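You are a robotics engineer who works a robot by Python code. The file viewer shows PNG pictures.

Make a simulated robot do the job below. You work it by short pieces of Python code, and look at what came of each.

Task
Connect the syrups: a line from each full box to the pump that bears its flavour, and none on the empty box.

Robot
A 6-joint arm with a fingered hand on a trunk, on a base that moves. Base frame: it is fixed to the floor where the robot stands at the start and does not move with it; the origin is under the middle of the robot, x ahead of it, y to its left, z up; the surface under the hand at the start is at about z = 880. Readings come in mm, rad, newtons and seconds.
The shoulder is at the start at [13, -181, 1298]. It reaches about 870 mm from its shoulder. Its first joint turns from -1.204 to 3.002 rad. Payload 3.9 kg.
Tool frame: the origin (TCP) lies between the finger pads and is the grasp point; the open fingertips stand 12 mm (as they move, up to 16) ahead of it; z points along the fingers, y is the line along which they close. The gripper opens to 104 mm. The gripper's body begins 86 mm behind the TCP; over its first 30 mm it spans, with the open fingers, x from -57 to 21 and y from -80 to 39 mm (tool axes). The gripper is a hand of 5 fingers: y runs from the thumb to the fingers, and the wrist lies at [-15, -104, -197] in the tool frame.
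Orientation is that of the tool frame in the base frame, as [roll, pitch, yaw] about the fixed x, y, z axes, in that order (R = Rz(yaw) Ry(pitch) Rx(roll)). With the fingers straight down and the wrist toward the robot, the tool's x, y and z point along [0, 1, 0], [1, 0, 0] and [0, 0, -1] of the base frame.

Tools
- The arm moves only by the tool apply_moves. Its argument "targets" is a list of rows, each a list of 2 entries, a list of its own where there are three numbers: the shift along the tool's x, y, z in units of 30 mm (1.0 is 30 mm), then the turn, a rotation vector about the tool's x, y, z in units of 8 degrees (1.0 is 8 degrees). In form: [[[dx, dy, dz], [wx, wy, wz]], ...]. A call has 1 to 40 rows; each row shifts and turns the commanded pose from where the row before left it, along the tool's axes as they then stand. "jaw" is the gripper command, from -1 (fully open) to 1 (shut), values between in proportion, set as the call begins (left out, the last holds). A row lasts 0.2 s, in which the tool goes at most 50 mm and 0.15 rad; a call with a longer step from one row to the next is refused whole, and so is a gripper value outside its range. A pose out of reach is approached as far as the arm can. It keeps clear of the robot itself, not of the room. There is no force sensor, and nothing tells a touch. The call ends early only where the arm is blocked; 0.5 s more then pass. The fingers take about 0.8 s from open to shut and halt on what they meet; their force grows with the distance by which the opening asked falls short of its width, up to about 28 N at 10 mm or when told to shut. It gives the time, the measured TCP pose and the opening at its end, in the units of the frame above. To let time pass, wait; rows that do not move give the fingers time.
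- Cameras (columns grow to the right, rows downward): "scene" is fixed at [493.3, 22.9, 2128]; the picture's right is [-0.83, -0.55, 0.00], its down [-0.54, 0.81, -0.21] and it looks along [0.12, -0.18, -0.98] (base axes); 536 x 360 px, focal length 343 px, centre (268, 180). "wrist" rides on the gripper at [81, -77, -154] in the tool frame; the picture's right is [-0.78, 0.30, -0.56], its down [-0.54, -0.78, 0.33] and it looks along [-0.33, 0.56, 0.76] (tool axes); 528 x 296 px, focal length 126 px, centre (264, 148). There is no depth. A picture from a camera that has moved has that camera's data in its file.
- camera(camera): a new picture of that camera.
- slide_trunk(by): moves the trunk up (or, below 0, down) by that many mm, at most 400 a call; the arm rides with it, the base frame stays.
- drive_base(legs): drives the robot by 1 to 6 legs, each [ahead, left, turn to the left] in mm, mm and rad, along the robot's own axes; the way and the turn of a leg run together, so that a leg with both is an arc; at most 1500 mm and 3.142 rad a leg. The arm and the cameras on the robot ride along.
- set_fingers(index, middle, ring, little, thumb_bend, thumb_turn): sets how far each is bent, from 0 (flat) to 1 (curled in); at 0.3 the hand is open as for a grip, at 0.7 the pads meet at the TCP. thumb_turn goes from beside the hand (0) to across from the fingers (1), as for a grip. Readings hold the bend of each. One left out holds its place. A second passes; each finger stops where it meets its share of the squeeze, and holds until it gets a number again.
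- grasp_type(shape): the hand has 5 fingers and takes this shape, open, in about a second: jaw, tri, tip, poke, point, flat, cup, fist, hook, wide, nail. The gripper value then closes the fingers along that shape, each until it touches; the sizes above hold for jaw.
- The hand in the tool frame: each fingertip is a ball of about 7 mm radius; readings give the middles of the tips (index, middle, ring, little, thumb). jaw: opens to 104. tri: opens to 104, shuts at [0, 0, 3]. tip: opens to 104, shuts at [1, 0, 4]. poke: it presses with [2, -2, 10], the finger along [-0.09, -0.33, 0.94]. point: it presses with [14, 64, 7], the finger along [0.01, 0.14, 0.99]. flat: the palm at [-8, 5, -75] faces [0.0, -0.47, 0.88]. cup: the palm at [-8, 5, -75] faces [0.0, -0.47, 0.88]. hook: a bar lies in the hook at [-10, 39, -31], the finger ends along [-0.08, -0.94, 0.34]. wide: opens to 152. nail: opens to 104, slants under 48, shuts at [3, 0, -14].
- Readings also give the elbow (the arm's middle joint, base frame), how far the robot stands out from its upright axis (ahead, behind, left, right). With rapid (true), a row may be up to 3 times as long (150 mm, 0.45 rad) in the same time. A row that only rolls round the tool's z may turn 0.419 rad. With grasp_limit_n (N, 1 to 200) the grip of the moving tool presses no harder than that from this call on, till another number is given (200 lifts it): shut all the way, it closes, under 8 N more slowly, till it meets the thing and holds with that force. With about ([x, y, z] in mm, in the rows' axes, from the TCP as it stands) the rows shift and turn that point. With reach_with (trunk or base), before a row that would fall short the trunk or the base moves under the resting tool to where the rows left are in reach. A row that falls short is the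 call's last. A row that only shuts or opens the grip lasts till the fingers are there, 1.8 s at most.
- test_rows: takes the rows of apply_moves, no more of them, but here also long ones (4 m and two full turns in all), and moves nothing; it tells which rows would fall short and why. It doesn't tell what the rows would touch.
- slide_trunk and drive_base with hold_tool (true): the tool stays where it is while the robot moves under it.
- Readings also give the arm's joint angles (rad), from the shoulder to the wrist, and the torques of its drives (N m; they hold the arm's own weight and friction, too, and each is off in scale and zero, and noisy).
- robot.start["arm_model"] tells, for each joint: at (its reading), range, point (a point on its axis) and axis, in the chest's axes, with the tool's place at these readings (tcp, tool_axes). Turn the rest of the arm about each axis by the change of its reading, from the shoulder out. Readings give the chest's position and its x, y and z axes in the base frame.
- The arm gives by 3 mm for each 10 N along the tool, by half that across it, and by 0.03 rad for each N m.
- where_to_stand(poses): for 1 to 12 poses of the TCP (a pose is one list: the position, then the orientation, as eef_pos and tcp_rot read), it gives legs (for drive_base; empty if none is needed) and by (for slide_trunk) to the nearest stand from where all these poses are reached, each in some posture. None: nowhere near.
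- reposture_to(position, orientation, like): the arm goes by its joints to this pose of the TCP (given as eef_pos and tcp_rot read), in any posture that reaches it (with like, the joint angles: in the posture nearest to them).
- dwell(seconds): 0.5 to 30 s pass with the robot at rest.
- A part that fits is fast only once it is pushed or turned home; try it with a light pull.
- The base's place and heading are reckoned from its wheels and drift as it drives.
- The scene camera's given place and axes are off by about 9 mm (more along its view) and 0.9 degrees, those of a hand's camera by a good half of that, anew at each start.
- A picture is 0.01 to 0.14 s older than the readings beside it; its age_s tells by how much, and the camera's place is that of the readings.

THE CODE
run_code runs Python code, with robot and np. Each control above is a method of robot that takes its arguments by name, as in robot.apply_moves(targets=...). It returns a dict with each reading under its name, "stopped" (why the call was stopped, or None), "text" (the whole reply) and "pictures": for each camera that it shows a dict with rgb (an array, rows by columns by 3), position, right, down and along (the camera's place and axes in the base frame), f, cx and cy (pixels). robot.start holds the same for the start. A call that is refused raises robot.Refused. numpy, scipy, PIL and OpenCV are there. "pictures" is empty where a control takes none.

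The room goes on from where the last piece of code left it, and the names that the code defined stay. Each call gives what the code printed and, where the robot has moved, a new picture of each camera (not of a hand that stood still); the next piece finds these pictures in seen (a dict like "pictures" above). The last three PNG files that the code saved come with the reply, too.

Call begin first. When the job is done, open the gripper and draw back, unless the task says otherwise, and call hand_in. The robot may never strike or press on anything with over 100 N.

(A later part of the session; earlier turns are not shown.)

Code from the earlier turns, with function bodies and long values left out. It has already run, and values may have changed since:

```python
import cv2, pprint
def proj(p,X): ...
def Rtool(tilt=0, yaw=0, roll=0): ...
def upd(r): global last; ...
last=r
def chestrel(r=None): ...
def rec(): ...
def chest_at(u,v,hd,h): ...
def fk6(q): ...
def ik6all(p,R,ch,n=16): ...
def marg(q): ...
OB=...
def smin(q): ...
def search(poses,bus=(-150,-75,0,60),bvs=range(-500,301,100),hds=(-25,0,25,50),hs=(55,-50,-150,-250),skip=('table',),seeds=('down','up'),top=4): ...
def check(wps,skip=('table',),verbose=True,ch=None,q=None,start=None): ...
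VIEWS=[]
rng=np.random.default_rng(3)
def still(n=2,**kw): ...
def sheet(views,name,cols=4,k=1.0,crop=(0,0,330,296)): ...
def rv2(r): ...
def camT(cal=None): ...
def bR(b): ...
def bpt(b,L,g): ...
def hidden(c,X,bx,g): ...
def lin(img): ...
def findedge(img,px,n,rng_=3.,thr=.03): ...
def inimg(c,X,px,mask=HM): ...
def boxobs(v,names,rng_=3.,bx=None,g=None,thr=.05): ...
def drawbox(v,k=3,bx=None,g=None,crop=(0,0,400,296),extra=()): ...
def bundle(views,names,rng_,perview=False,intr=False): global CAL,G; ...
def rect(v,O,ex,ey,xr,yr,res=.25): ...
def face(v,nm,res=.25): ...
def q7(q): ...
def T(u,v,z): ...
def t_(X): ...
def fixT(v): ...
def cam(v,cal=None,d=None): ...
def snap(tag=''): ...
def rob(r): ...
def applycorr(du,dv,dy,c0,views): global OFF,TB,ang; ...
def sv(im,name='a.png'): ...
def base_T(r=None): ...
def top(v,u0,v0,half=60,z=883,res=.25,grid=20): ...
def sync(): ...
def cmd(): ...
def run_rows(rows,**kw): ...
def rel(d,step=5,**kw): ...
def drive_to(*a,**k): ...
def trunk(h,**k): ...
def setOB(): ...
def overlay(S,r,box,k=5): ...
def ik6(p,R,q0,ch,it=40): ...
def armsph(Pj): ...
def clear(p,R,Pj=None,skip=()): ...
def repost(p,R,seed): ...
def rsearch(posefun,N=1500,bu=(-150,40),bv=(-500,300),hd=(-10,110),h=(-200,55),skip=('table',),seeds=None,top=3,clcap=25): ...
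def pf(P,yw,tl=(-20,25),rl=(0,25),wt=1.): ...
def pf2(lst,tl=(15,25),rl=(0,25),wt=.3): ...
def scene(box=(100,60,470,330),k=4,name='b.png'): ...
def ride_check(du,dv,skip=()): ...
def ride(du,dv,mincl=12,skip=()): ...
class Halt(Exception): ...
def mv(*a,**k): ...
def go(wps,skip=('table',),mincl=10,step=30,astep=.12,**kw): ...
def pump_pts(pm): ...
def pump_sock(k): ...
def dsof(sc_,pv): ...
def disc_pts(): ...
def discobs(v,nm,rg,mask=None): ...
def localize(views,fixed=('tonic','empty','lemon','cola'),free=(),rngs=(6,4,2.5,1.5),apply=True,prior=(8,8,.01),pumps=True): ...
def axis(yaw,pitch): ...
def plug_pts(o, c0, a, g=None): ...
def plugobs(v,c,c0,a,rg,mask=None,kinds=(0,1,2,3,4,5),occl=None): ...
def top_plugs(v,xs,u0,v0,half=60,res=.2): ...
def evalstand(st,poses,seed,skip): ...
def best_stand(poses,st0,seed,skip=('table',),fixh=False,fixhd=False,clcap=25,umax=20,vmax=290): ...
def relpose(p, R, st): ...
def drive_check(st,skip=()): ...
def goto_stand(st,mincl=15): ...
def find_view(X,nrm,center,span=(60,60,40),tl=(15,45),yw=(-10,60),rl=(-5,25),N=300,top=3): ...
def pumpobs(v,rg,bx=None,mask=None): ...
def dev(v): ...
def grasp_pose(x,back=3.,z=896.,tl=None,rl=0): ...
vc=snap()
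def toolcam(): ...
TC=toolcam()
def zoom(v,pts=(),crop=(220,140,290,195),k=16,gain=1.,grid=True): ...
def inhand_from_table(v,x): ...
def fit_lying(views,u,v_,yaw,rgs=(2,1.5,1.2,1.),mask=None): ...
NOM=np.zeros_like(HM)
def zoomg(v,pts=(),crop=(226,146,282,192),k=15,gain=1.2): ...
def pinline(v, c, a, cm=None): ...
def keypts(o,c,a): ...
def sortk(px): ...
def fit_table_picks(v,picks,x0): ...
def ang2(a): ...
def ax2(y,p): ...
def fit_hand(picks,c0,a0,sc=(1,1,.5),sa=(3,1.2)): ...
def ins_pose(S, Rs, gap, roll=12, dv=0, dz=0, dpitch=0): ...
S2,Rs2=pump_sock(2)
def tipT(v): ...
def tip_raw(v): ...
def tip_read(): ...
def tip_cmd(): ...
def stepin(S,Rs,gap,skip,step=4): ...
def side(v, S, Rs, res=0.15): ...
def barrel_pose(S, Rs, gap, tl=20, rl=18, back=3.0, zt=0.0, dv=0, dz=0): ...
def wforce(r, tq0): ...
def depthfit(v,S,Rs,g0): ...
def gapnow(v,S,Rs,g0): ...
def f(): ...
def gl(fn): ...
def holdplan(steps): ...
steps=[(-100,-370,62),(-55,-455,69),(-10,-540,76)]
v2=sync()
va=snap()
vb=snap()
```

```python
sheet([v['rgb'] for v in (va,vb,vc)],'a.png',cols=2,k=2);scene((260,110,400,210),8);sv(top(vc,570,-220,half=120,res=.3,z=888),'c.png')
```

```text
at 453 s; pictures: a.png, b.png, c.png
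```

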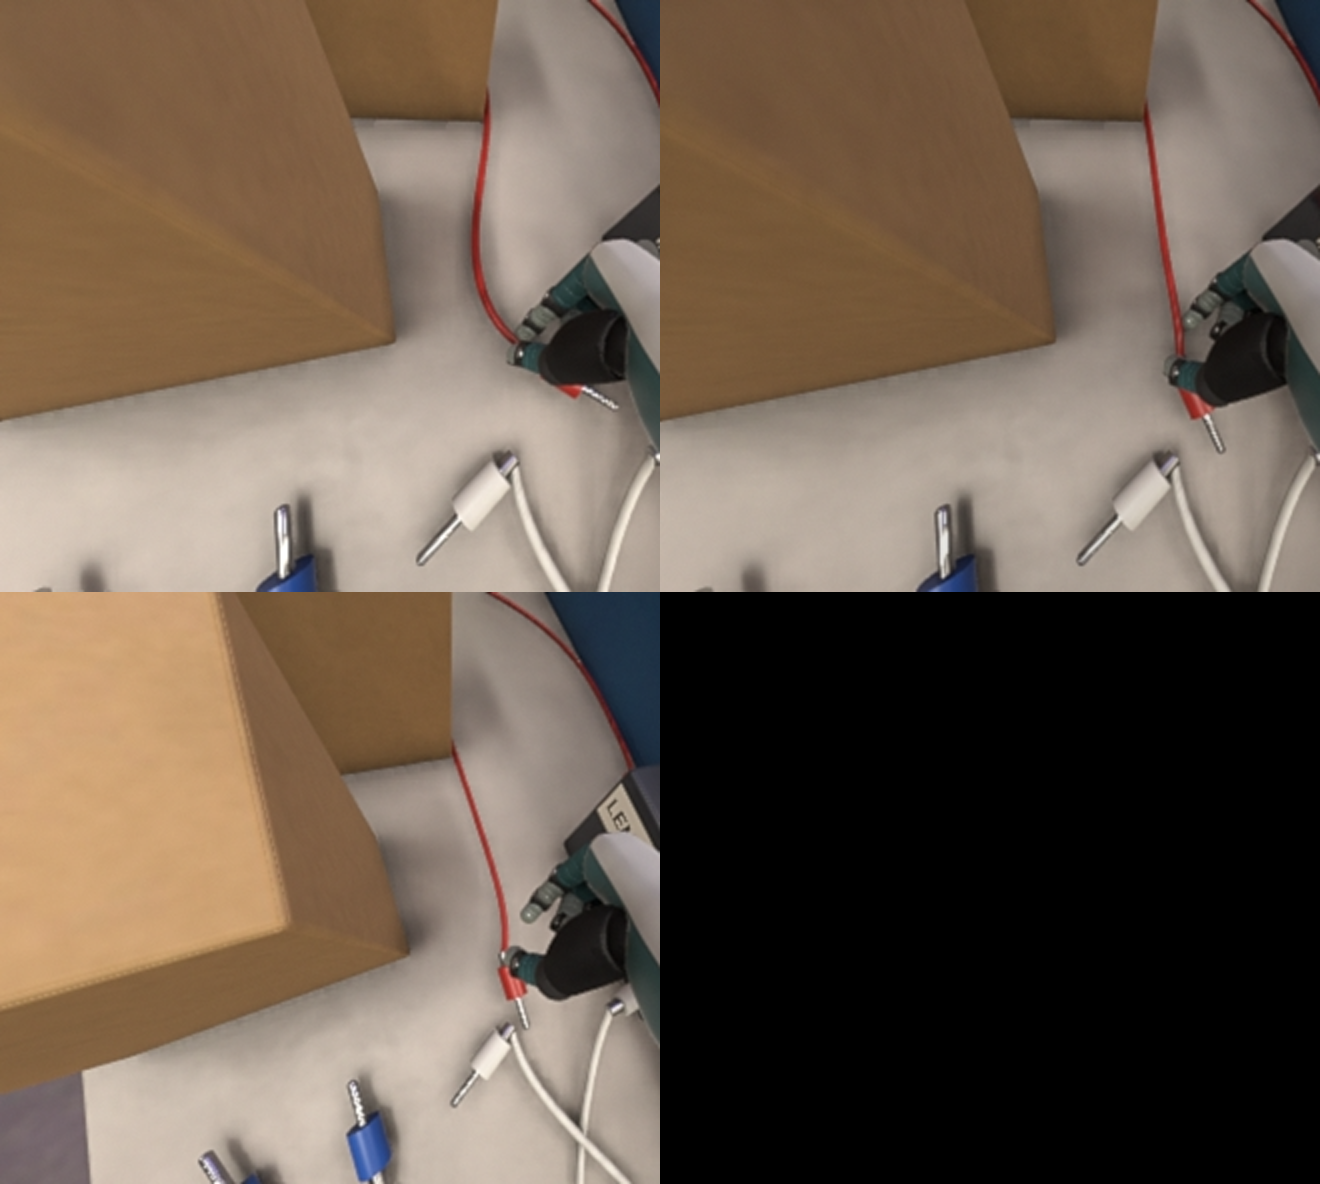

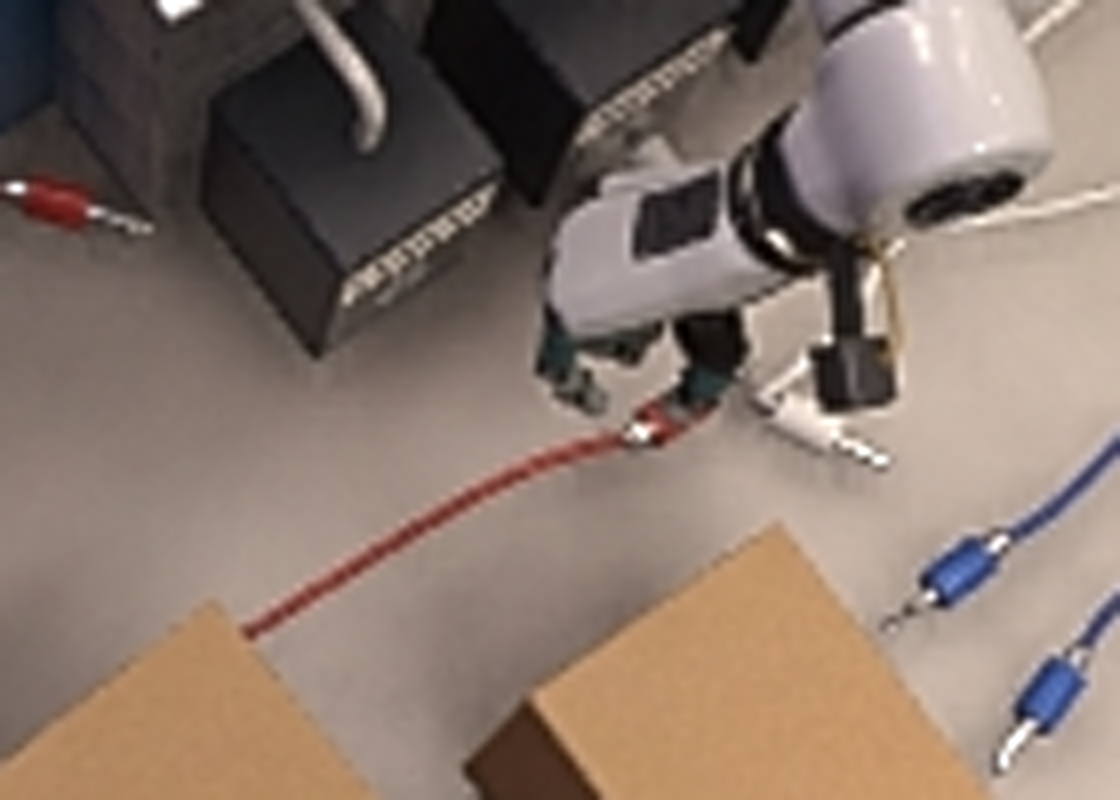

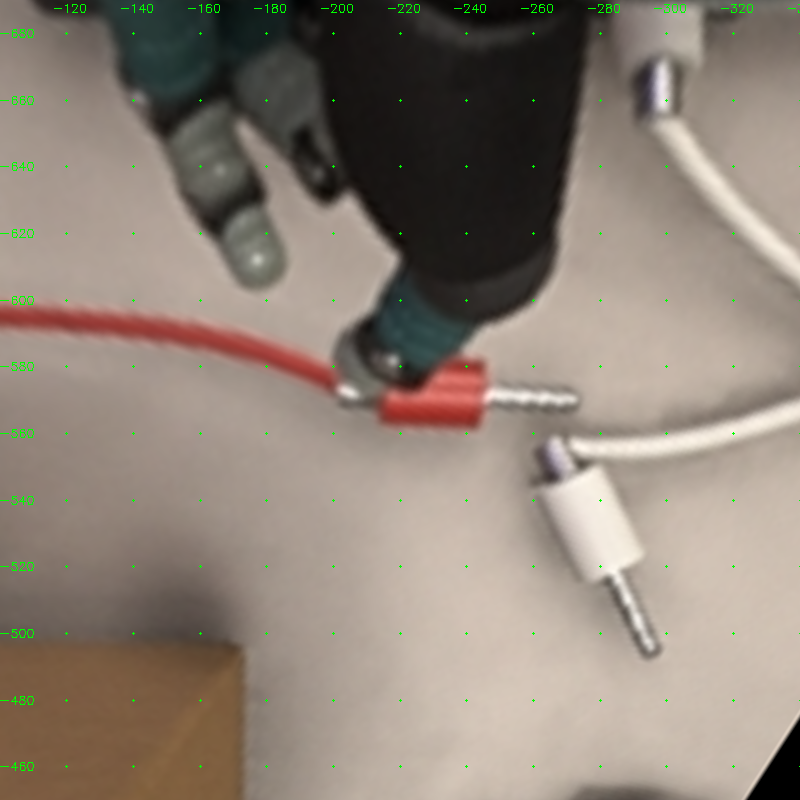

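```python
xR=fit_lying([vc],572,-230,-92)
OBpipes=OB.pop('pipes')
for i,vv_ in enumerate((-152,-282,-412)): OB['pipe%d'%(i+1)]=([718,vv_-12,1010],[785,vv_+12,1075])
# check pipe boxes in a view
def drawOB(v,names,k=3,crop=(0,0,528,296)):
    im=cv2.resize(v['rgb'][crop[1]:crop[3],crop[0]:crop[2]],None,fx=k,fy=k,interpolation=cv2.INTER_CUBIC).copy();c_=cam(v)
    for n in names:
        a,b=map(np.array,OB[n]);C=np.array([[(a,b)[i][0],(a,b)[j][1],(a,b)[l][2]] for i in (0,1) for j in (0,1) for l in (0,1)],float);P_=(proj(c_,C)-crop[:2]+.5)*k
        for i in range(8):
            for j in range(i):
                if bin(i^j).count('1')==1: cv2.line(im,tuple(map(int,P_[i])),tuple(map(int,P_[j])),(0,255,0),1)
    return im
w_=[v for v in VIEWS if np.linalg.norm(v['pT']-[618.4,-106.1,1000.3])<8][-1]
sv(drawOB(w_,['pipe1','pipe2','pipe3'],k=4,crop=(250,30,528,220)),'a.png')
def f():
    r_=rng.uniform(0,7)
    return [(T(572,-230,893),Rtool(8,-92,r_)),(T(572,-230,960),Rtool(8,-92,r_))],(r_,),2*r_
rsearch(f,N=1500,bu=(-120,35),bv=(-400,300),hd=(10,90),seeds=('upF3',),top=6)
```

```text
numpy/_core/fromnumeric.py:3860: RuntimeWarning: Mean of empty slice.
  return _methods._mean(a, axis=axis, dtype=dtype,
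numpy/_core/_methods.py:144: RuntimeWarning: invalid value encountered in scalar divide
  ret = ret.dtype.type(ret / rcount)
plug [ 572. -230.  -92.] n 0 med nan
upF 157
    52 [10.0, 197.0, 17.0, -155.0] [6.0] 0.19 81 (15, 'pipe1', 'w1') [-0.96, 2.26, 0.78, -0.67, 1.63, -0.2]
    51 [-70.0, -55.0, 46.0, -91.0] [7.0] 0.12 75 (18, 'pipe2', 'w3') [-1.04, 2.04, 0.89, -0.57, 1.52, 0.17]
    51 [-18.0, 25.0, 34.0, -145.0] [7.0] 0.27 92 (12, 'pipe2', 'w3') [-0.71, 2.07, 1.11, -0.8, 1.58, 0.22]
    50 [-86.0, -59.0, 51.0, -82.0] [7.0] 0.06 60 (19, 'pipe2', 'w3') [-1.09, 1.97, 0.79, -0.55, 1.55, 0.13]
    48 [-74.0, -46.0, 31.0, -175.0] [5.0] 0.15 81 (13, 'pipe1', 'w1') [-0.98, 2.41, 0.79, -0.42, 1.72, 0.1]
    45 [-44.0, 2.0, 43.0, -79.0] [5.0] 0.1 71 (13, 'pipe1', 'w1') [-1.05, 2.01, 0.9, -0.62, 1.52, 0.11]
at 453 s; pictures: a.png
```

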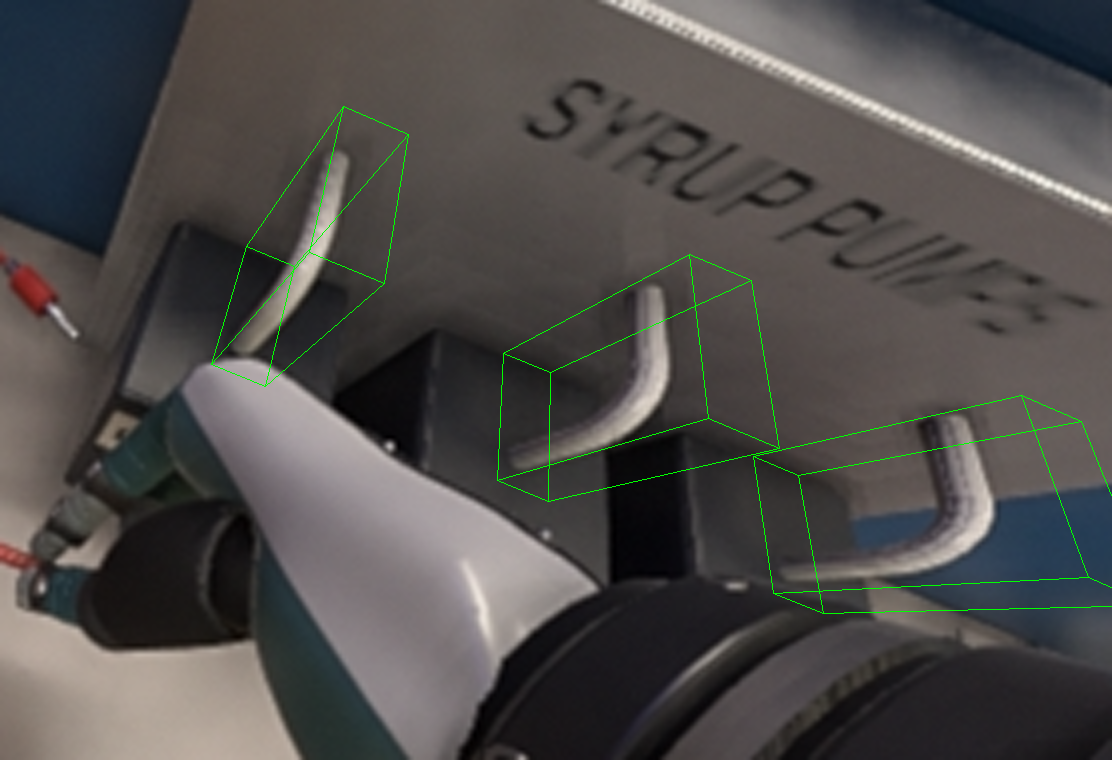

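```python
xR=fit_lying([vc],572,-230,-92,mask=NOM)
GP=[(T(572,-230,893),Rtool(8,-92,5)),(T(572,-230,960),Rtool(8,-92,5)),(T(572,-260,960),Rtool(8,-45,12)),(T(572,-280,960),Rtool(8,0,15))]
for s0 in ((-18,25,34,-145),(-70,-100,46,-160),(-50,-200,55,-160)):
    st=best_stand(GP,s0,[-0.71, 2.07, 1.11, -0.8, 1.58, 0.22])
st=best_stand(GP,(-50,-100,45,-160),[-0.71, 2.07, 1.11, -0.8, 1.58, 0.22],fixh=True)
print(last['trunk travel left (down, up)'])
```

```text
plug [ 572.1 -228.5  -92.7] n 20 med 0.06
stand [ -68.  -43.   32. -170.] E 0.0 m 0.20 sv 74 (14, 'pipe2', 'w3') [-0.94, 2.36, 0.85, -0.46, 1.68, 0.12] [-0.11, 1.99, 1.48, -1.52, 1.45, -0.97]
stand [ -69.  -46.   32. -167.] E 0.0 m 0.20 sv 74 (14, 'pipe2', 'w3') [-0.95, 2.36, 0.85, -0.45, 1.68, 0.12] [-0.12, 1.99, 1.48, -1.52, 1.44, -0.96]
stand [ -85.  -76.   33. -174.] E 0.0 m 0.15 sv 77 (14, 'pipe2', 'w3') [-1.0, 2.41, 0.76, -0.39, 1.73, 0.12] [-0.22, 2.1, 1.43, -1.4, 1.37, -0.95]
stand [ -59.  -36.   31. -160.] E 0.0 m 0.19 sv 75 (14, 'pipe2', 'w3') [-0.96, 2.37, 0.88, -0.46, 1.65, 0.12] [-0.15, 2.0, 1.5, -1.52, 1.42, -0.96]
[-240.0, 217.0]
at 453 s; pictures: none, as the robot has not moved
```

```python
st=(-55,-36,33,-160)
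pt,Rt=relpose(T(560,-215,1130),Rtool(8,-92,10),st);print(t_(pt))
check([(T(580,-192,1100),Rtool(10,120,12)),(T(575,-200,1130),Rtool(8,40,12)),(pt,Rt)],start=cmd())
```

```text
[ 561.1 -252.3 1130. ]
check ok False margin 0.00 sv 60 (29, 'p1', 'h0', [580.0, -192.0, 980.0]) q [-0.46, 2.42, 0.87, -0.62, 2.01, 0.22] elbow [ 428. -438. 1321.]
at 453 s; pictures: none, as the robot has not moved
```

```python
pt,Rt=relpose(T(570,-215,1125),Rtool(15,-20,20),st);print(t_(pt))
go([(T(580,-192,1100),Rtool(10,120,12)),(T(575,-200,1125),Rtool(12,60,15)),(pt,Rt)])
print(drive_check(st))
```

```text
[ 568.4 -245.5 1125. ]
check ok True margin 0.18 sv 60 (29, 'p1', 'h0', [580.0, -192.0, 980.0]) q [-0.04, 2.34, 1.42, -1.15, 1.6, -0.62] elbow [ 423. -535. 1354.]
t 458.1 stopped None T [ 569.2 -245.8 1123.7] w 23.1 q [-0.037, 2.353, 0.0, 1.428, -1.145, 1.595, -0.613] elbowT [ 419.5 -538.6 1356.9]
   dev [ 0.8 -0.3 -1.3] tq [12.64, 15.12, -0.43, -3.43, 0.17, 0.12, -0.08]
(50, 'empty', 'h12')
at 458 s; pictures: scene, wrist
```

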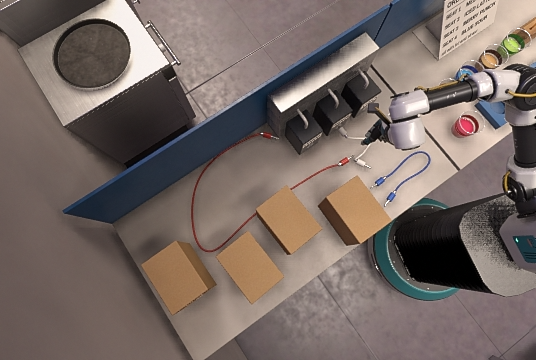

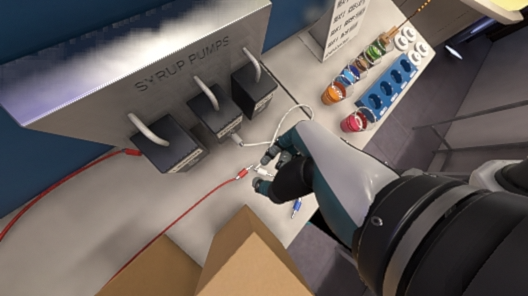

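```python
goto_stand(st);upd(robot.grasp_type(shape='tri'));v1=sync()
localize([v1]);print(t_(cmd()[0]),base_T())
go([(T(572,-230,1040),Rtool(12,-50,14))],jaw=.36)
v2=snap();localize([v1,v2],rngs=(3,2,1.5));xR=fit_lying([v1,v2],572,-229,-92,mask=NOM);sv(drawbox(v2,crop=(0,0,528,296)),'a.png')
```

```text
drive clearance (50, 'empty', 'h12')
t 463.9 stopped None T [ 573.7 -201.8 1123.7] w 23.1 q [-0.037, 2.354, 0.0, 1.428, -1.145, 1.595, -0.613] elbowT [ 267.7 -321.6 1355.3]
base [-54.1 -34.4  33.3]
t 464.8 stopped None T [ 573.6 -202.  1123.8] w 94.9 q [-0.037, 2.353, 0.0, 1.428, -1.147, 1.595, -0.613] elbowT [ 267.7 -321.6 1355.3]
loc n 67 med 0.20 corr [-2.5 -4.3] yaw -0.30 {}
[ 572.1 -207.8 1123.3] (-55.765650434851565, -35.373635420364394, 33.0347905254274)
check ok True margin 0.23 sv 126 (24, 'lemon', 'h0', [572.0, -230.0, 1040.0]) q [-0.32, 2.32, 1.3, -1.04, 1.66, -0.2] elbow [ 319. -296. 1321.]
t 466.5 stopped None T [ 570.5 -229.2 1040. ] w 34.5 q [-0.312, 2.33, 0.0, 1.316, -1.037, 1.66, -0.19] elbowT [ 315.9 -296.9 1326.6]
   dev [-1.5  0.8 -0. ] tq [15.98, 14.1, -0.47, -2.98, 0.27, 0.24, -0.07]
loc n 160 med 0.14 corr [0.9 0.1] yaw -0.08 {}
plug [ 572.1 -228.   -93.1] n 56 med 0.07
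at 467 s; pictures: scene, wrist, a.png
```

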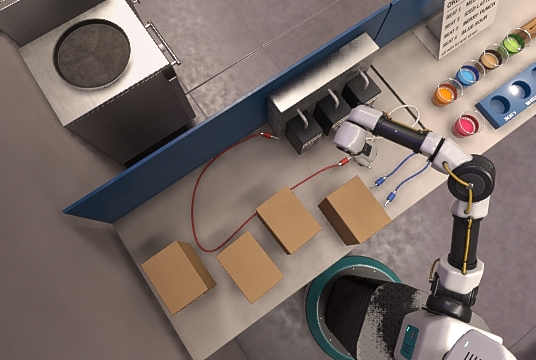

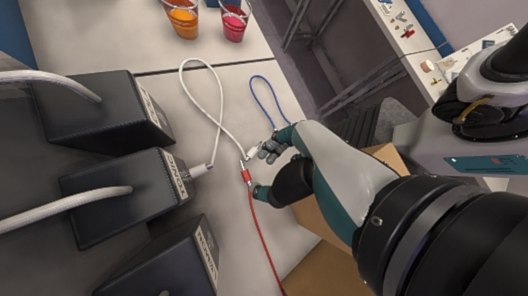

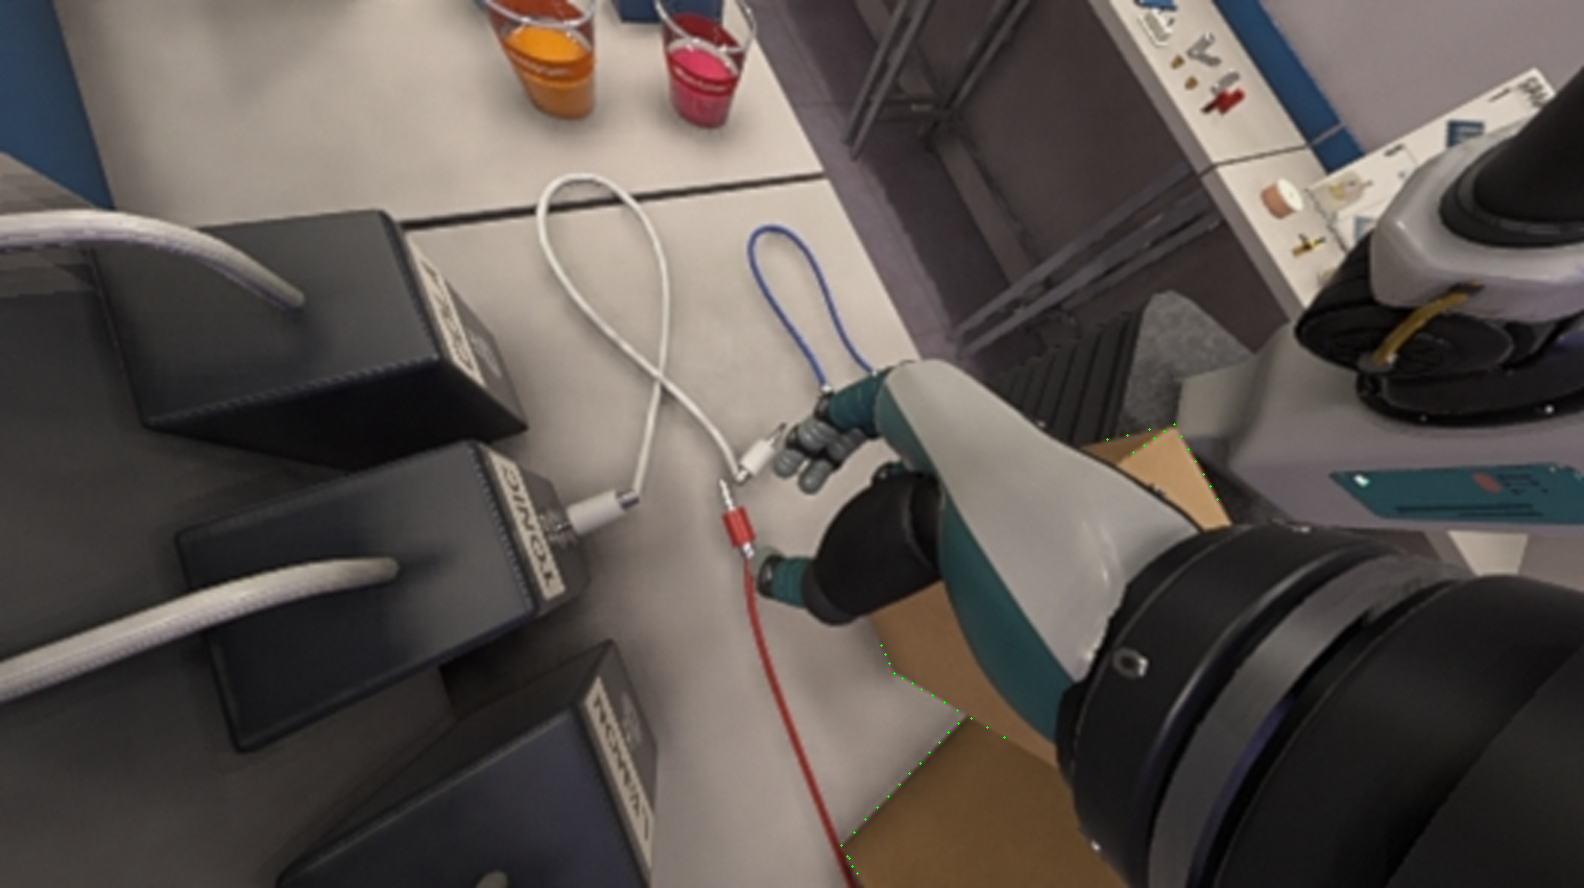

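```python
go([grasp_pose(xR,0,975,8,5),grasp_pose(xR,0,928,8,5)],step=15)
v3=snap();localize([v3],apply=False,rngs=(3,2,1.5),prior=(1.5,1.5,.002));print(dev(v3));xR2=fit_lying([v3],*xR,mask=NOM);sv(top_plugs(v3,[xR2],xR2[0],xR2[1]),'a.png');print(last['fingertips'])
```

```text
check ok True margin 0.20 sv 96 (17, 'lemon', 'h0', [573.0, -229.0, 1014.0]) q [-0.81, 2.3, 0.95, -0.55, 1.7, 0.19] elbow [ 382. -261. 1237.]
t 469.2 stopped None T [ 570.8 -227.8  928.9] w 31.7 q [-0.791, 2.3, 0.0, 0.977, -0.559, 1.698, 0.215] elbowT [ 380.4 -262.2 1241.6]
   dev [-1.3  0.2  0.9] tq [19.46, 10.76, -0.48, -3.25, 0.59, 0.43, 0.06]
loc n 132 med 0.12 corr [ 0.6 -0.9] yaw -0.03 {}
(array([-0.1, -2.1,  0.3]), array([ 0. ,  0.1, -0.2]))
plug [ 572.2 -228.4  -92.8] n 26 med 0.09
[[8.2, 22.8, 3.9], [-9.3, 24.3, 4.0], [-25.2, -7.6, -54.4], [-36.0, -8.3, -61.4], [0.2, -25.0, 3.1]]
at 469 s; pictures: scene, wrist, a.png
```

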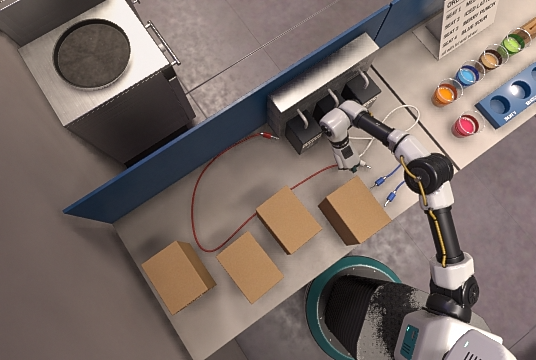

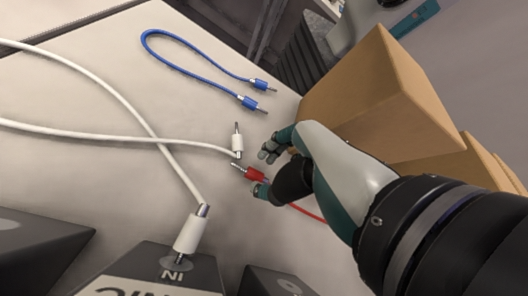

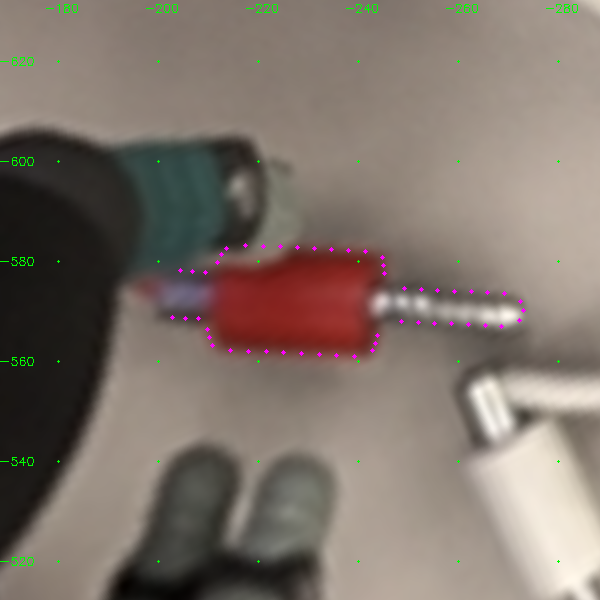

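```python
xg=xR2+[0.3,2.0,0]
go([grasp_pose(xg,0,894.2,8,4.5)],step=6,mincl=8)
va=snap()
still(5,jaw=.72,grasp_limit_n=200)
vb=snap();print(last['fingertips']);sv(np.concatenate([zoomg(va),zoomg(vb)],0),'a.png')
```

```text
check ok True margin 0.25 sv 95 (9, 'pipe2', 'w3', [573.0, -226.0, 894.0]) q [-0.91, 2.31, 0.93, -0.5, 1.65, 0.17] elbow [ 390. -252. 1220.]
t 471.0 stopped None T [ 571.5 -225.4  894.9] w 31.7 q [-0.878, 2.311, 0.0, 0.965, -0.518, 1.639, 0.19] elbowT [ 386.7 -256.8 1225. ]
   dev [-1.1  1.   0.7] tq [19.5, 9.42, -0.5, -3.32, 0.54, 0.44, 0.05]
t 473.2 stopped None T [ 571.3 -225.9  894.4] w 17.8 q [-0.876, 2.309, 0.0, 0.967, -0.52, 1.637, 0.192] elbowT [ 384.5 -254.1 1226.4]
[[8.1, 14.3, 4.1], [-9.0, 16.3, 2.8], [-24.7, -4.8, -64.5], [-37.5, -4.9, -70.0], [0.7, -16.3, 3.2]]
at 473 s; pictures: scene, wrist, a.png
```

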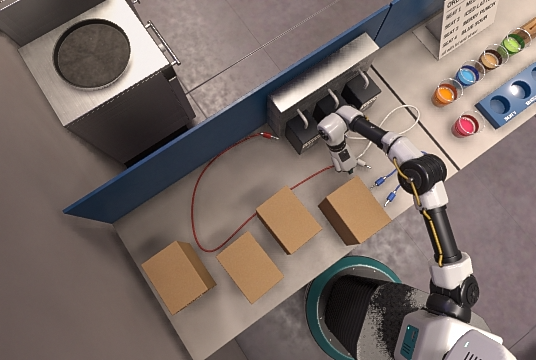

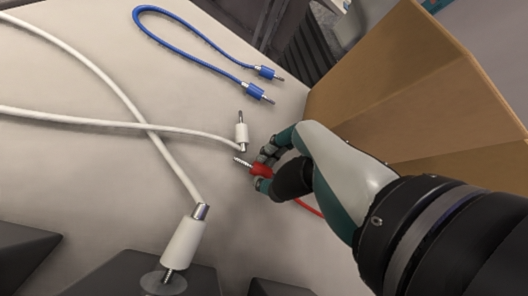

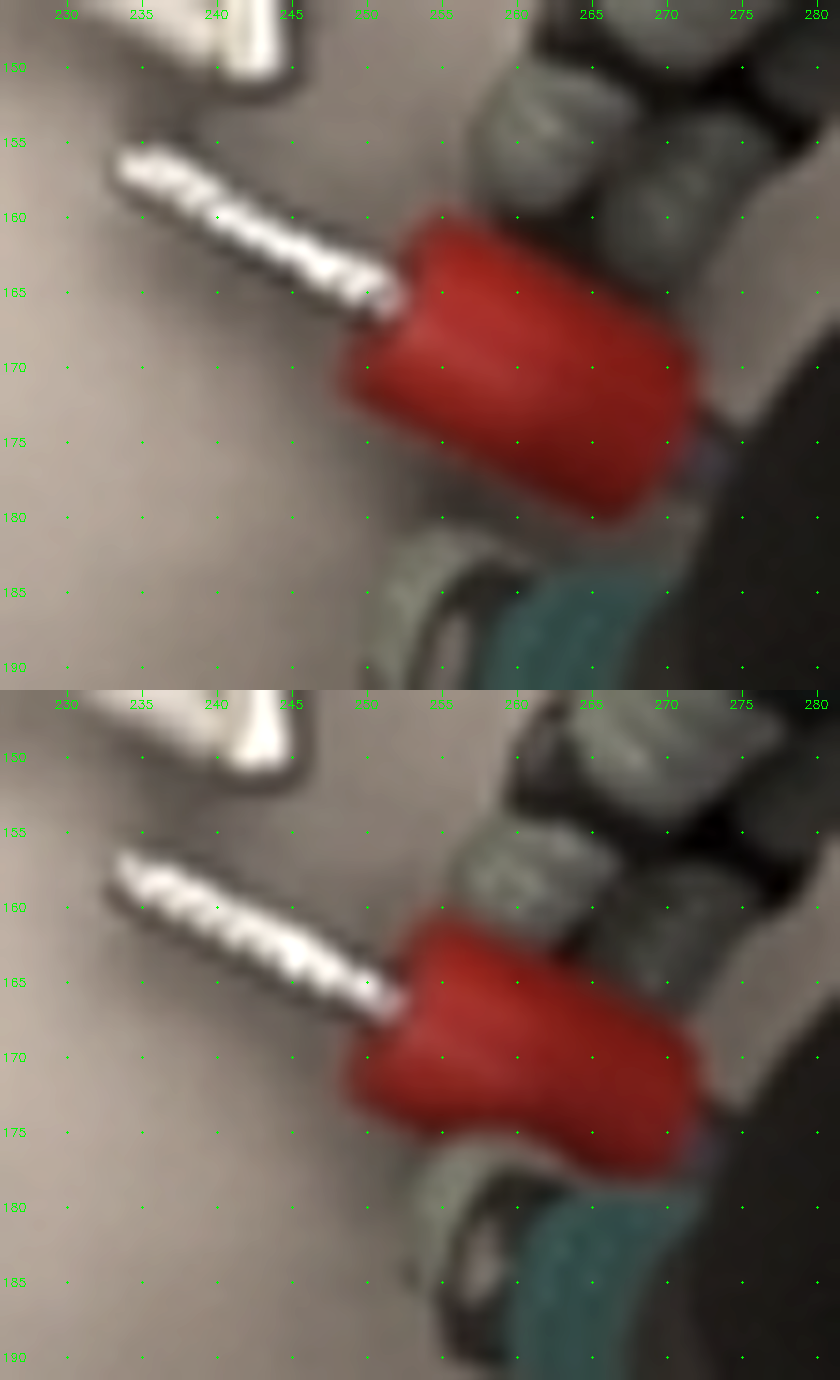

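```python
pk=np.array([[235.1,158.5],[254.3,160.2],[248.1,172.2]])
localize([vb],apply=False,rngs=(3,2,1.5),prior=(1.5,1.5,.002))
cb,ab=fit_table_picks(vb,pk,xR2);print(cb,np.degrees(ang2(ab)))
HC,HA=fit_hand(pk,cb,ab)
def showhand(v,**k): return zoomg(v,sortk(proj(TC,keypts(TC['position'],HC,HA))),**k)
rel([0,0,35],step=5)
vc=snap();print(last['fingertips']);sv(np.concatenate([showhand(vb),showhand(vc)],0),'a.png')
```

```text
loc n 50 med 0.11 corr [ 0.  -0.9] yaw -0.05 {}
on table [ 572.8 -229.   -91.2] res [-0.5 -0.4  0.3 -0.2  0.3  0.6]
[ 0.6 -0.   4.2] [-1.6  8.2]
in hand [ 0.   0.3  4.6 -1.7  8.4] from [ 0.6 -0.   4.2 -1.6  8.2] res [-1.7 -1.1  1.8 -0.3  1.9  2.3] tip [44.2 -1.  11.1]
t 475.0 stopped None T [ 571.5 -225.7  928.6] w 17.3 q [-0.799, 2.307, 0.0, 0.967, -0.552, 1.707, 0.204] elbowT [ 379.9 -260.7 1242.4]
   dev [-1.   0.7 -0.6] tq [18.34, 11.83, -0.4, -3.77, 0.67, 0.59, -0.01]
[[8.1, 14.3, 4.1], [-9.0, 16.3, 2.8], [-24.7, -4.8, -64.5], [-37.5, -4.9, -70.0], [0.7, -16.3, 3.2]]
Traceback (most recent call last):
  File "code142", line 7, in <module>
    vc=snap();print(last['fingertips']);sv(np.concatenate([showhand(vb),showhand(vc)],0),'a.png')
                                                           ~~~~~~~~^^^^
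  File "code142", line 5, in showhand
    def showhand(v,**k): return zoomg(v,sortk(proj(TC,keypts(TC['position'],HC,HA))),**k)
                                ~~~~~^^^^^^^^^^^^^^^^^^^^^^^^^^^^^^^^^^^^^^^^^^^^^^^^^^^^
  File "code88", line 3, in zoomg
    im=zoom(v,pts,crop,k,gain).copy()
       ~~~~^^^^^^^^^^^^^^^^^^^
  File "code81", line 13, in zoom
    for a,b in np.atleast_2d(P): cv2.circle(im,(int(round((a-crop[0]+.5)*k)),int(round((b-crop[1]+.5)*k))),2,col,-1)
        ^^^
ValueError: not enough values to unpack (expected 2, got 1)
at 475 s; pictures: scene, wrist
```

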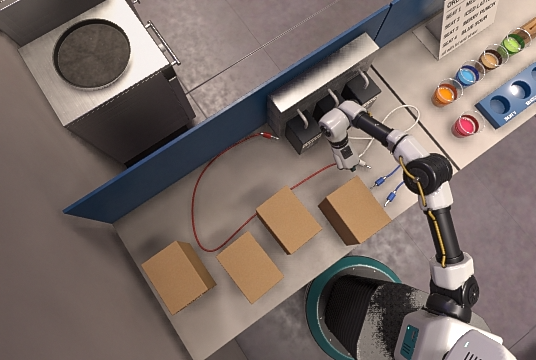

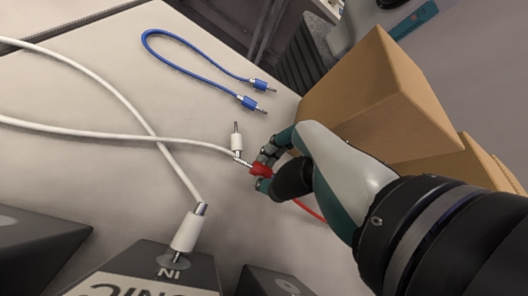

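```python
def showhand(v,**k):
    X,_,_=plug_pts(TC['position'],HC,HA)
    return zoomg(v,[(proj(TC,X),(255,0,255)),(sortk(proj(TC,keypts(TC['position'],HC,HA))),(0,255,255))],**k)
sv(np.concatenate([showhand(vb),showhand(vc)],0),'a.png')
```

```text
at 475 s; pictures: a.png
```

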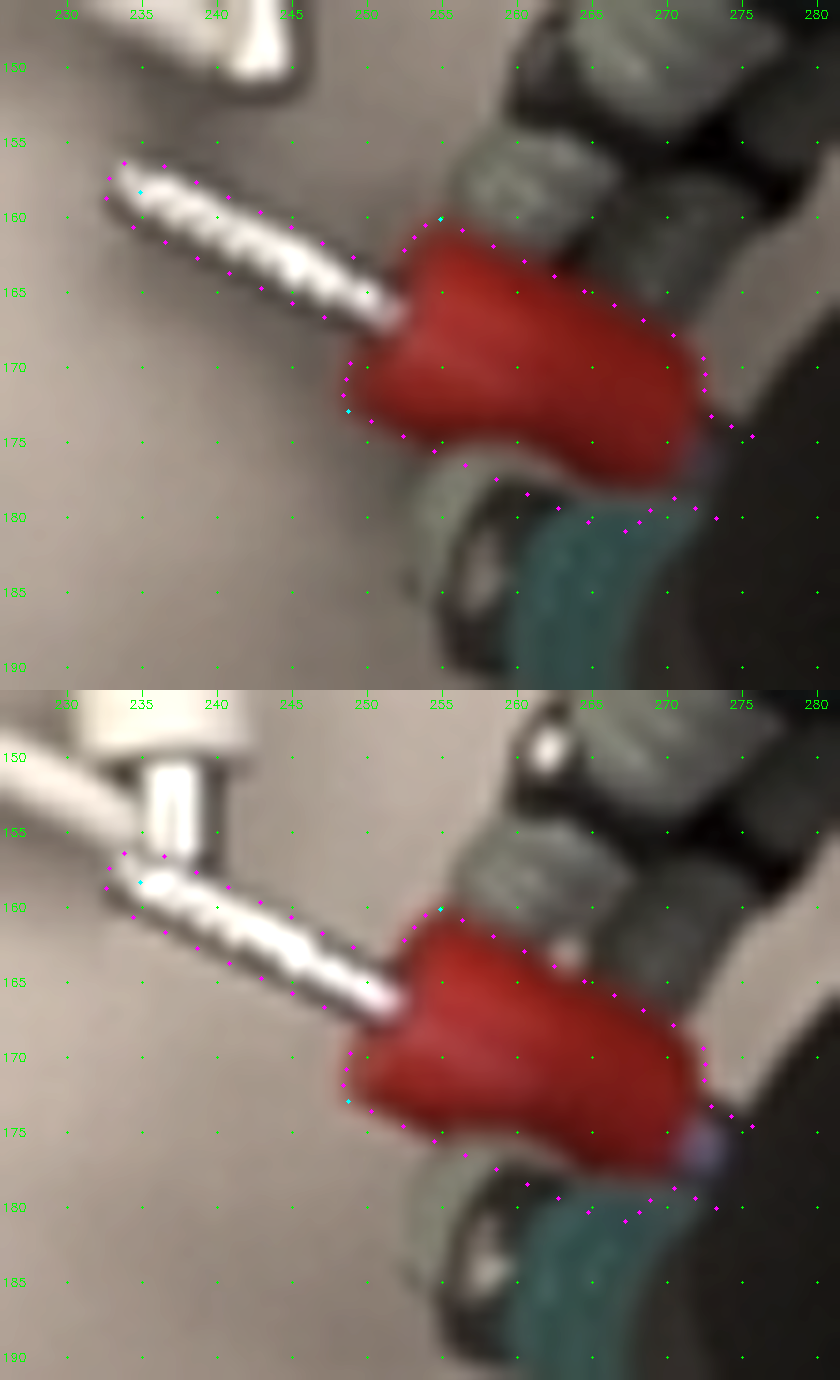

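```python
S3,Rs3=pump_sock(2) if abs(pump_sock(2)[0][1]+412)<10 else pump_sock(3);print(S3,S2)
RL=18;DV=DZ=0
IP=[ins_pose(S3,Rs3,g,RL) for g in (70,-25)]
sk3=('table','p3')
st=best_stand(IP,(-60,-220,33,-160),[-0.2,2.0,1.4,-1.5,1.3,-0.9],skip=sk3,fixh=True,fixhd=True)
st_b=best_stand(IP,(-146,-459,56.7,-160),[-0.5,2.1,1.2,-1.4,1.0,-0.6],skip=sk3,fixh=True)
st_c=best_stand(IP,(-100,-330,45,-160),[-0.5,2.1,1.2,-1.4,1.0,-0.6],skip=sk3,fixh=True)
```

```text
[ 687.1 -412.1  924.1] [ 687.7 -282.1  924.1]
stand [ -96. -165.   33. -160.] E 0.0 m 0.32 sv 75 (10, 'p3', 'h3') [-0.28, 1.98, 1.33, -1.44, 1.3, -1.02] [-0.81, 2.25, 0.79, -0.87, 1.17, -1.38]
stand [-126. -459.   57. -160.] E 0.0 m 0.35 sv 75 (10, 'p3', 'h3') [-0.38, 2.06, 1.31, -1.29, 1.37, -0.63] [-0.8, 2.22, 0.76, -0.88, 1.31, -1.03]
stand [-100. -330.   46. -160.] E 0.0 m 0.35 sv 78 (10, 'p3', 'h3') [-0.26, 2.0, 1.45, -1.43, 1.39, -0.71] [-0.68, 2.22, 0.95, -1.0, 1.23, -1.06]
at 475 s; pictures: none, as the robot has not moved
```

```python
go([(T(580,-245,965),Rtool(8,-65,10))],step=10,astep=.08)
r=ride(-40,-130);va=sync()
go([(T(560,-405,955),Rtool(8,-30,15)),ins_pose(S3,Rs3,75,RL,0,10)],step=10,astep=.08)
vb=snap();print(last['fingertips']);sv(showhand(vb),'a.png');scene((150,70,450,280),4)
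```

```text
check ok True margin 0.26 sv 99 (26, 'lemon', 'h0', [574.0, -229.0, 934.0]) q [-0.58, 2.28, 1.13, -0.88, 1.63, -0.12] elbow [ 356. -281. 1276.]
t 476.8 stopped None T [ 580.  -242.9  964.8] w 17.2 q [-0.564, 2.286, 0.0, 1.145, -0.876, 1.637, -0.106] elbowT [ 354.4 -282.8 1279.8]
   dev [ 0.   2.1 -0.2] tq [16.68, 14.03, -0.36, -3.53, 0.48, 0.48, 0.05]
ride clearance (34, 'lemon', 'h0')
t 479.5 stopped None T [ 541.2 -373.5  965.6] w 17.6 q [-0.564, 2.286, 0.0, 1.148, -0.876, 1.637, -0.103] elbowT [ 314.3 -414.8 1279.5]
base [ -90.4 -164.2   33.6]
check ok True margin 0.29 sv 68 (81, 'pipe3', 'h8', [566.0, -412.0, 941.0]) q [-0.19, 1.95, 1.38, -1.5, 1.38, -1.0] elbow [ 269. -512. 1236.]
t 484.2 stopped None T [ 564.6 -411.8  940. ] w 17.6 q [-0.178, 1.95, 0.0, 1.4, -1.513, 1.396, -0.979] elbowT [ 266.5 -514.  1239.9]
   dev [-2.3  0.8  1.5] tq [11.29, 18.74, -0.48, -1.75, 0.13, 0.01, -0.05]
[[10.2, 16.2, 4.2], [-9.6, 14.5, 3.2], [-24.9, -5.2, -63.7], [-36.6, -5.4, -69.1], [0.7, -16.3, 3.2]]
at 485 s; pictures: scene, wrist, a.png, b.png
```

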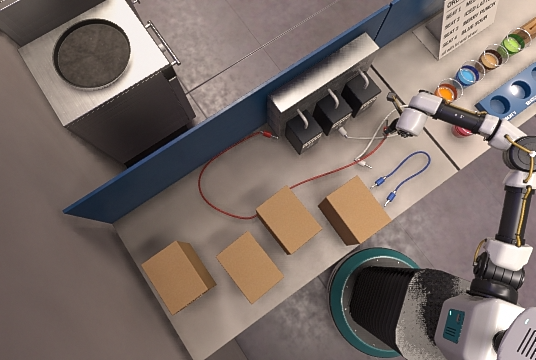

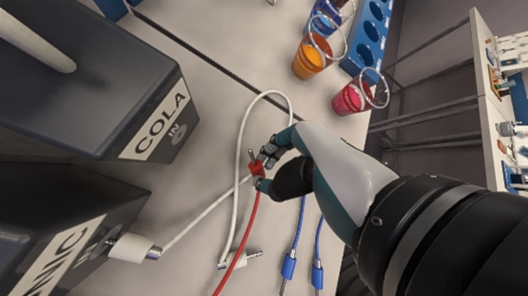

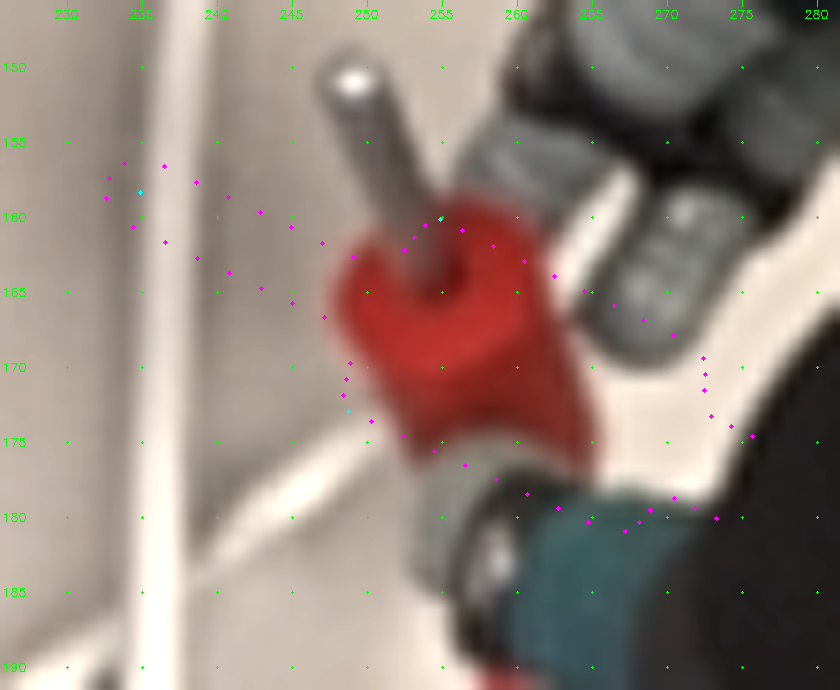

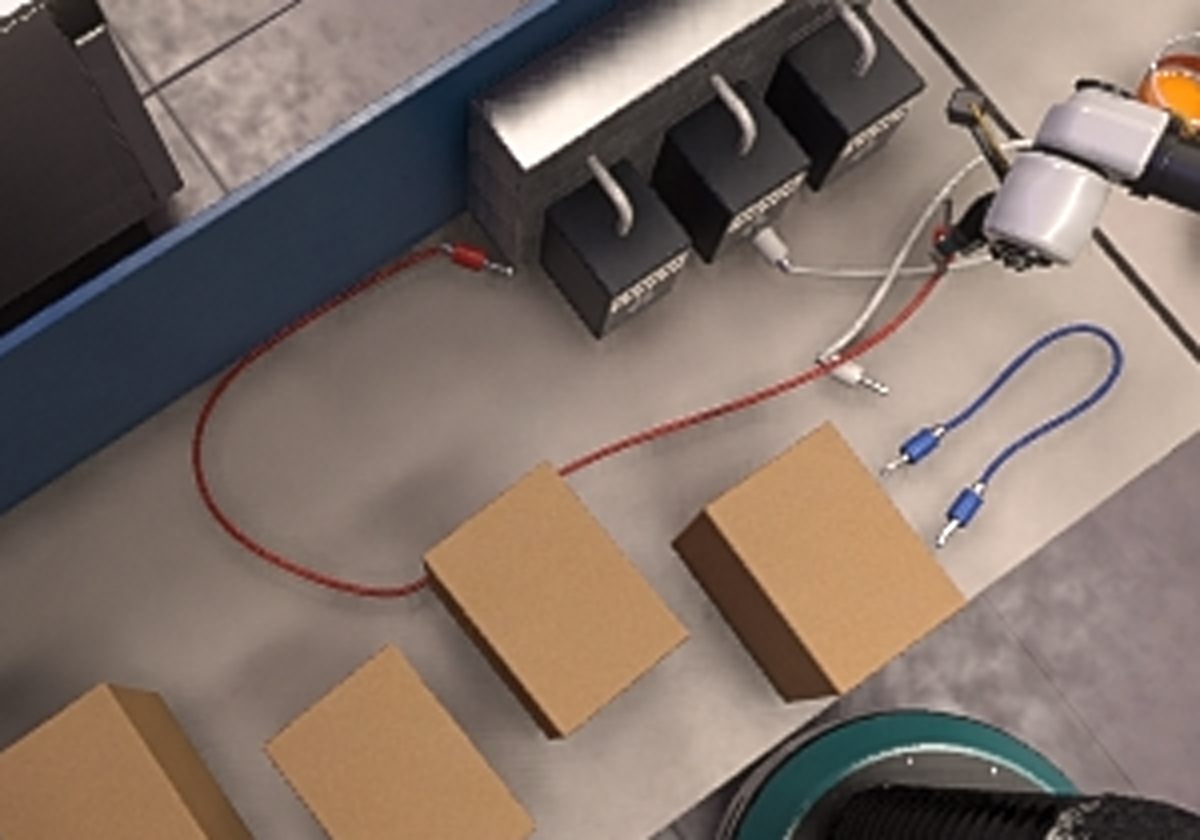

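```python
HC0,HA0=HC.copy(),HA.copy()
c1,a1=fit_hand(np.array([[249.2,151.2],[261.5,161.3],[247.8,165.6]]),np.array([2,0,4.]),ax2(np.radians(15),np.radians(-25)),sc=(3,1,3),sa=(30,30))
sv(top(vb,500,-400,half=160,res=.4,grid=20),'a.png')
check([(T(525,-435,950),Rtool(8,-45,10)),(T(492,-460,945),Rtool(8,-88,2)),(T(492,-460,894),Rtool(8,-95,0))],start=cmd())
```

```text
in hand [  6.5   0.5   6.2   1.9 -43.7] from [  2.   0.   4.  15. -25.] res [ 1.  -0.6 -1.2 -1.6 -0.7  2.9] tip [ 38.8   2.  -24.6]
check ok True margin 0.16 sv 70 (68, 'p3', 'w1', [492.0, -460.0, 894.0]) q [-0.74, 2.05, 0.96, -0.78, 1.76, 0.12] elbow [ 320. -462. 1207.]
at 485 s; pictures: a.png
```

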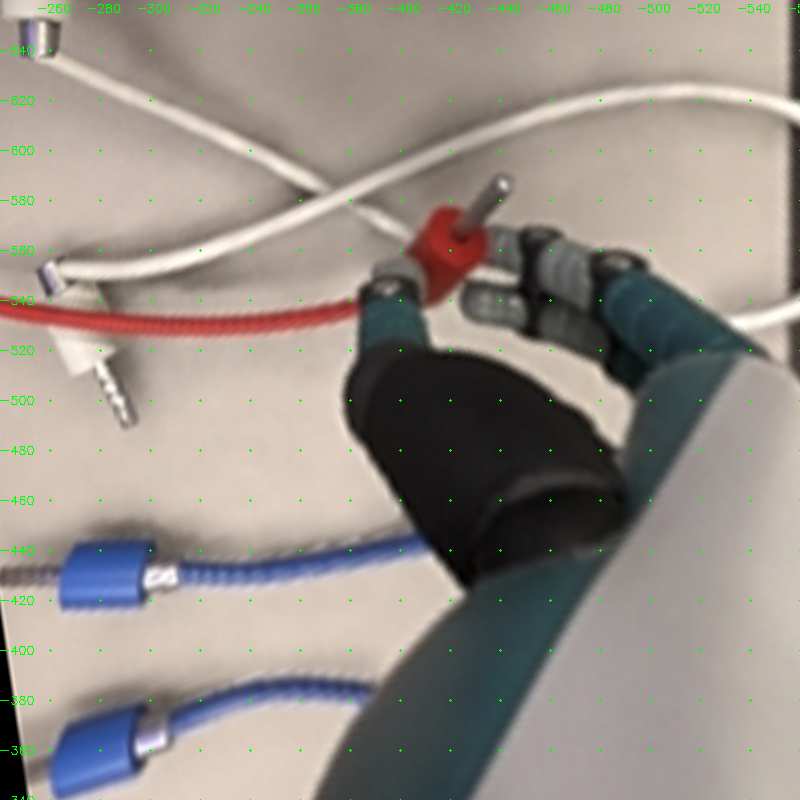

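```python
go([(T(530,-420,938),Rtool(8,-45,10)),(T(500,-435,930),Rtool(8,-88,2))],step=6,astep=.07)
va=snap();print(last['fingertips'])
go([(T(500,-435,905),Rtool(8,-92,0))],step=4)
vb=snap();print(last['fingertips']);sv(np.concatenate([showhand(va),showhand(vb)],0),'a.png');scene((150,70,450,280),4)
```

```text
check ok True margin 0.23 sv 71 (81, 'pipe3', 'h8', [563.0, -413.0, 938.0]) q [-0.63, 2.11, 1.04, -0.84, 1.78, 0.11] elbow [ 316. -454. 1233.]
t 489.7 stopped None T [ 498.9 -435.1  930.3] w 13.0 q [-0.6, 2.103, 0.0, 1.066, -0.855, 1.778, 0.133] elbowT [ 313.3 -455.8 1235.6]
   dev [-1.1 -0.1  0.3] tq [15.07, 14.97, -0.52, -2.73, 0.66, 0.53, -0.05]
[[8.7, 14.1, 3.1], [-9.1, 14.4, 4.2], [-24.7, -7.1, -55.0], [-36.1, -7.4, -61.8], [0.7, -16.3, 3.2]]
check ok True margin 0.24 sv 90 (67, 'pipe3', 'w2', [500.0, -435.0, 905.0]) q [-0.75, 2.12, 0.97, -0.74, 1.76, 0.11] elbow [ 328. -444. 1218.]
t 491.5 stopped None T [ 499.2 -435.3  905.9] w 13.0 q [-0.721, 2.115, 0.0, 1.005, -0.757, 1.754, 0.14] elbowT [ 321.4 -448.2 1221.1]
   dev [-0.8 -0.3  0.9] tq [14.94, 13.05, -0.33, -3.02, 0.68, 0.63, 0.03]
[[8.7, 14.1, 3.1], [-9.1, 14.4, 4.2], [-24.7, -7.1, -55.0], [-36.1, -7.4, -61.8], [0.7, -16.3, 3.2]]
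at 492 s; pictures: scene, wrist, a.png, b.png
```

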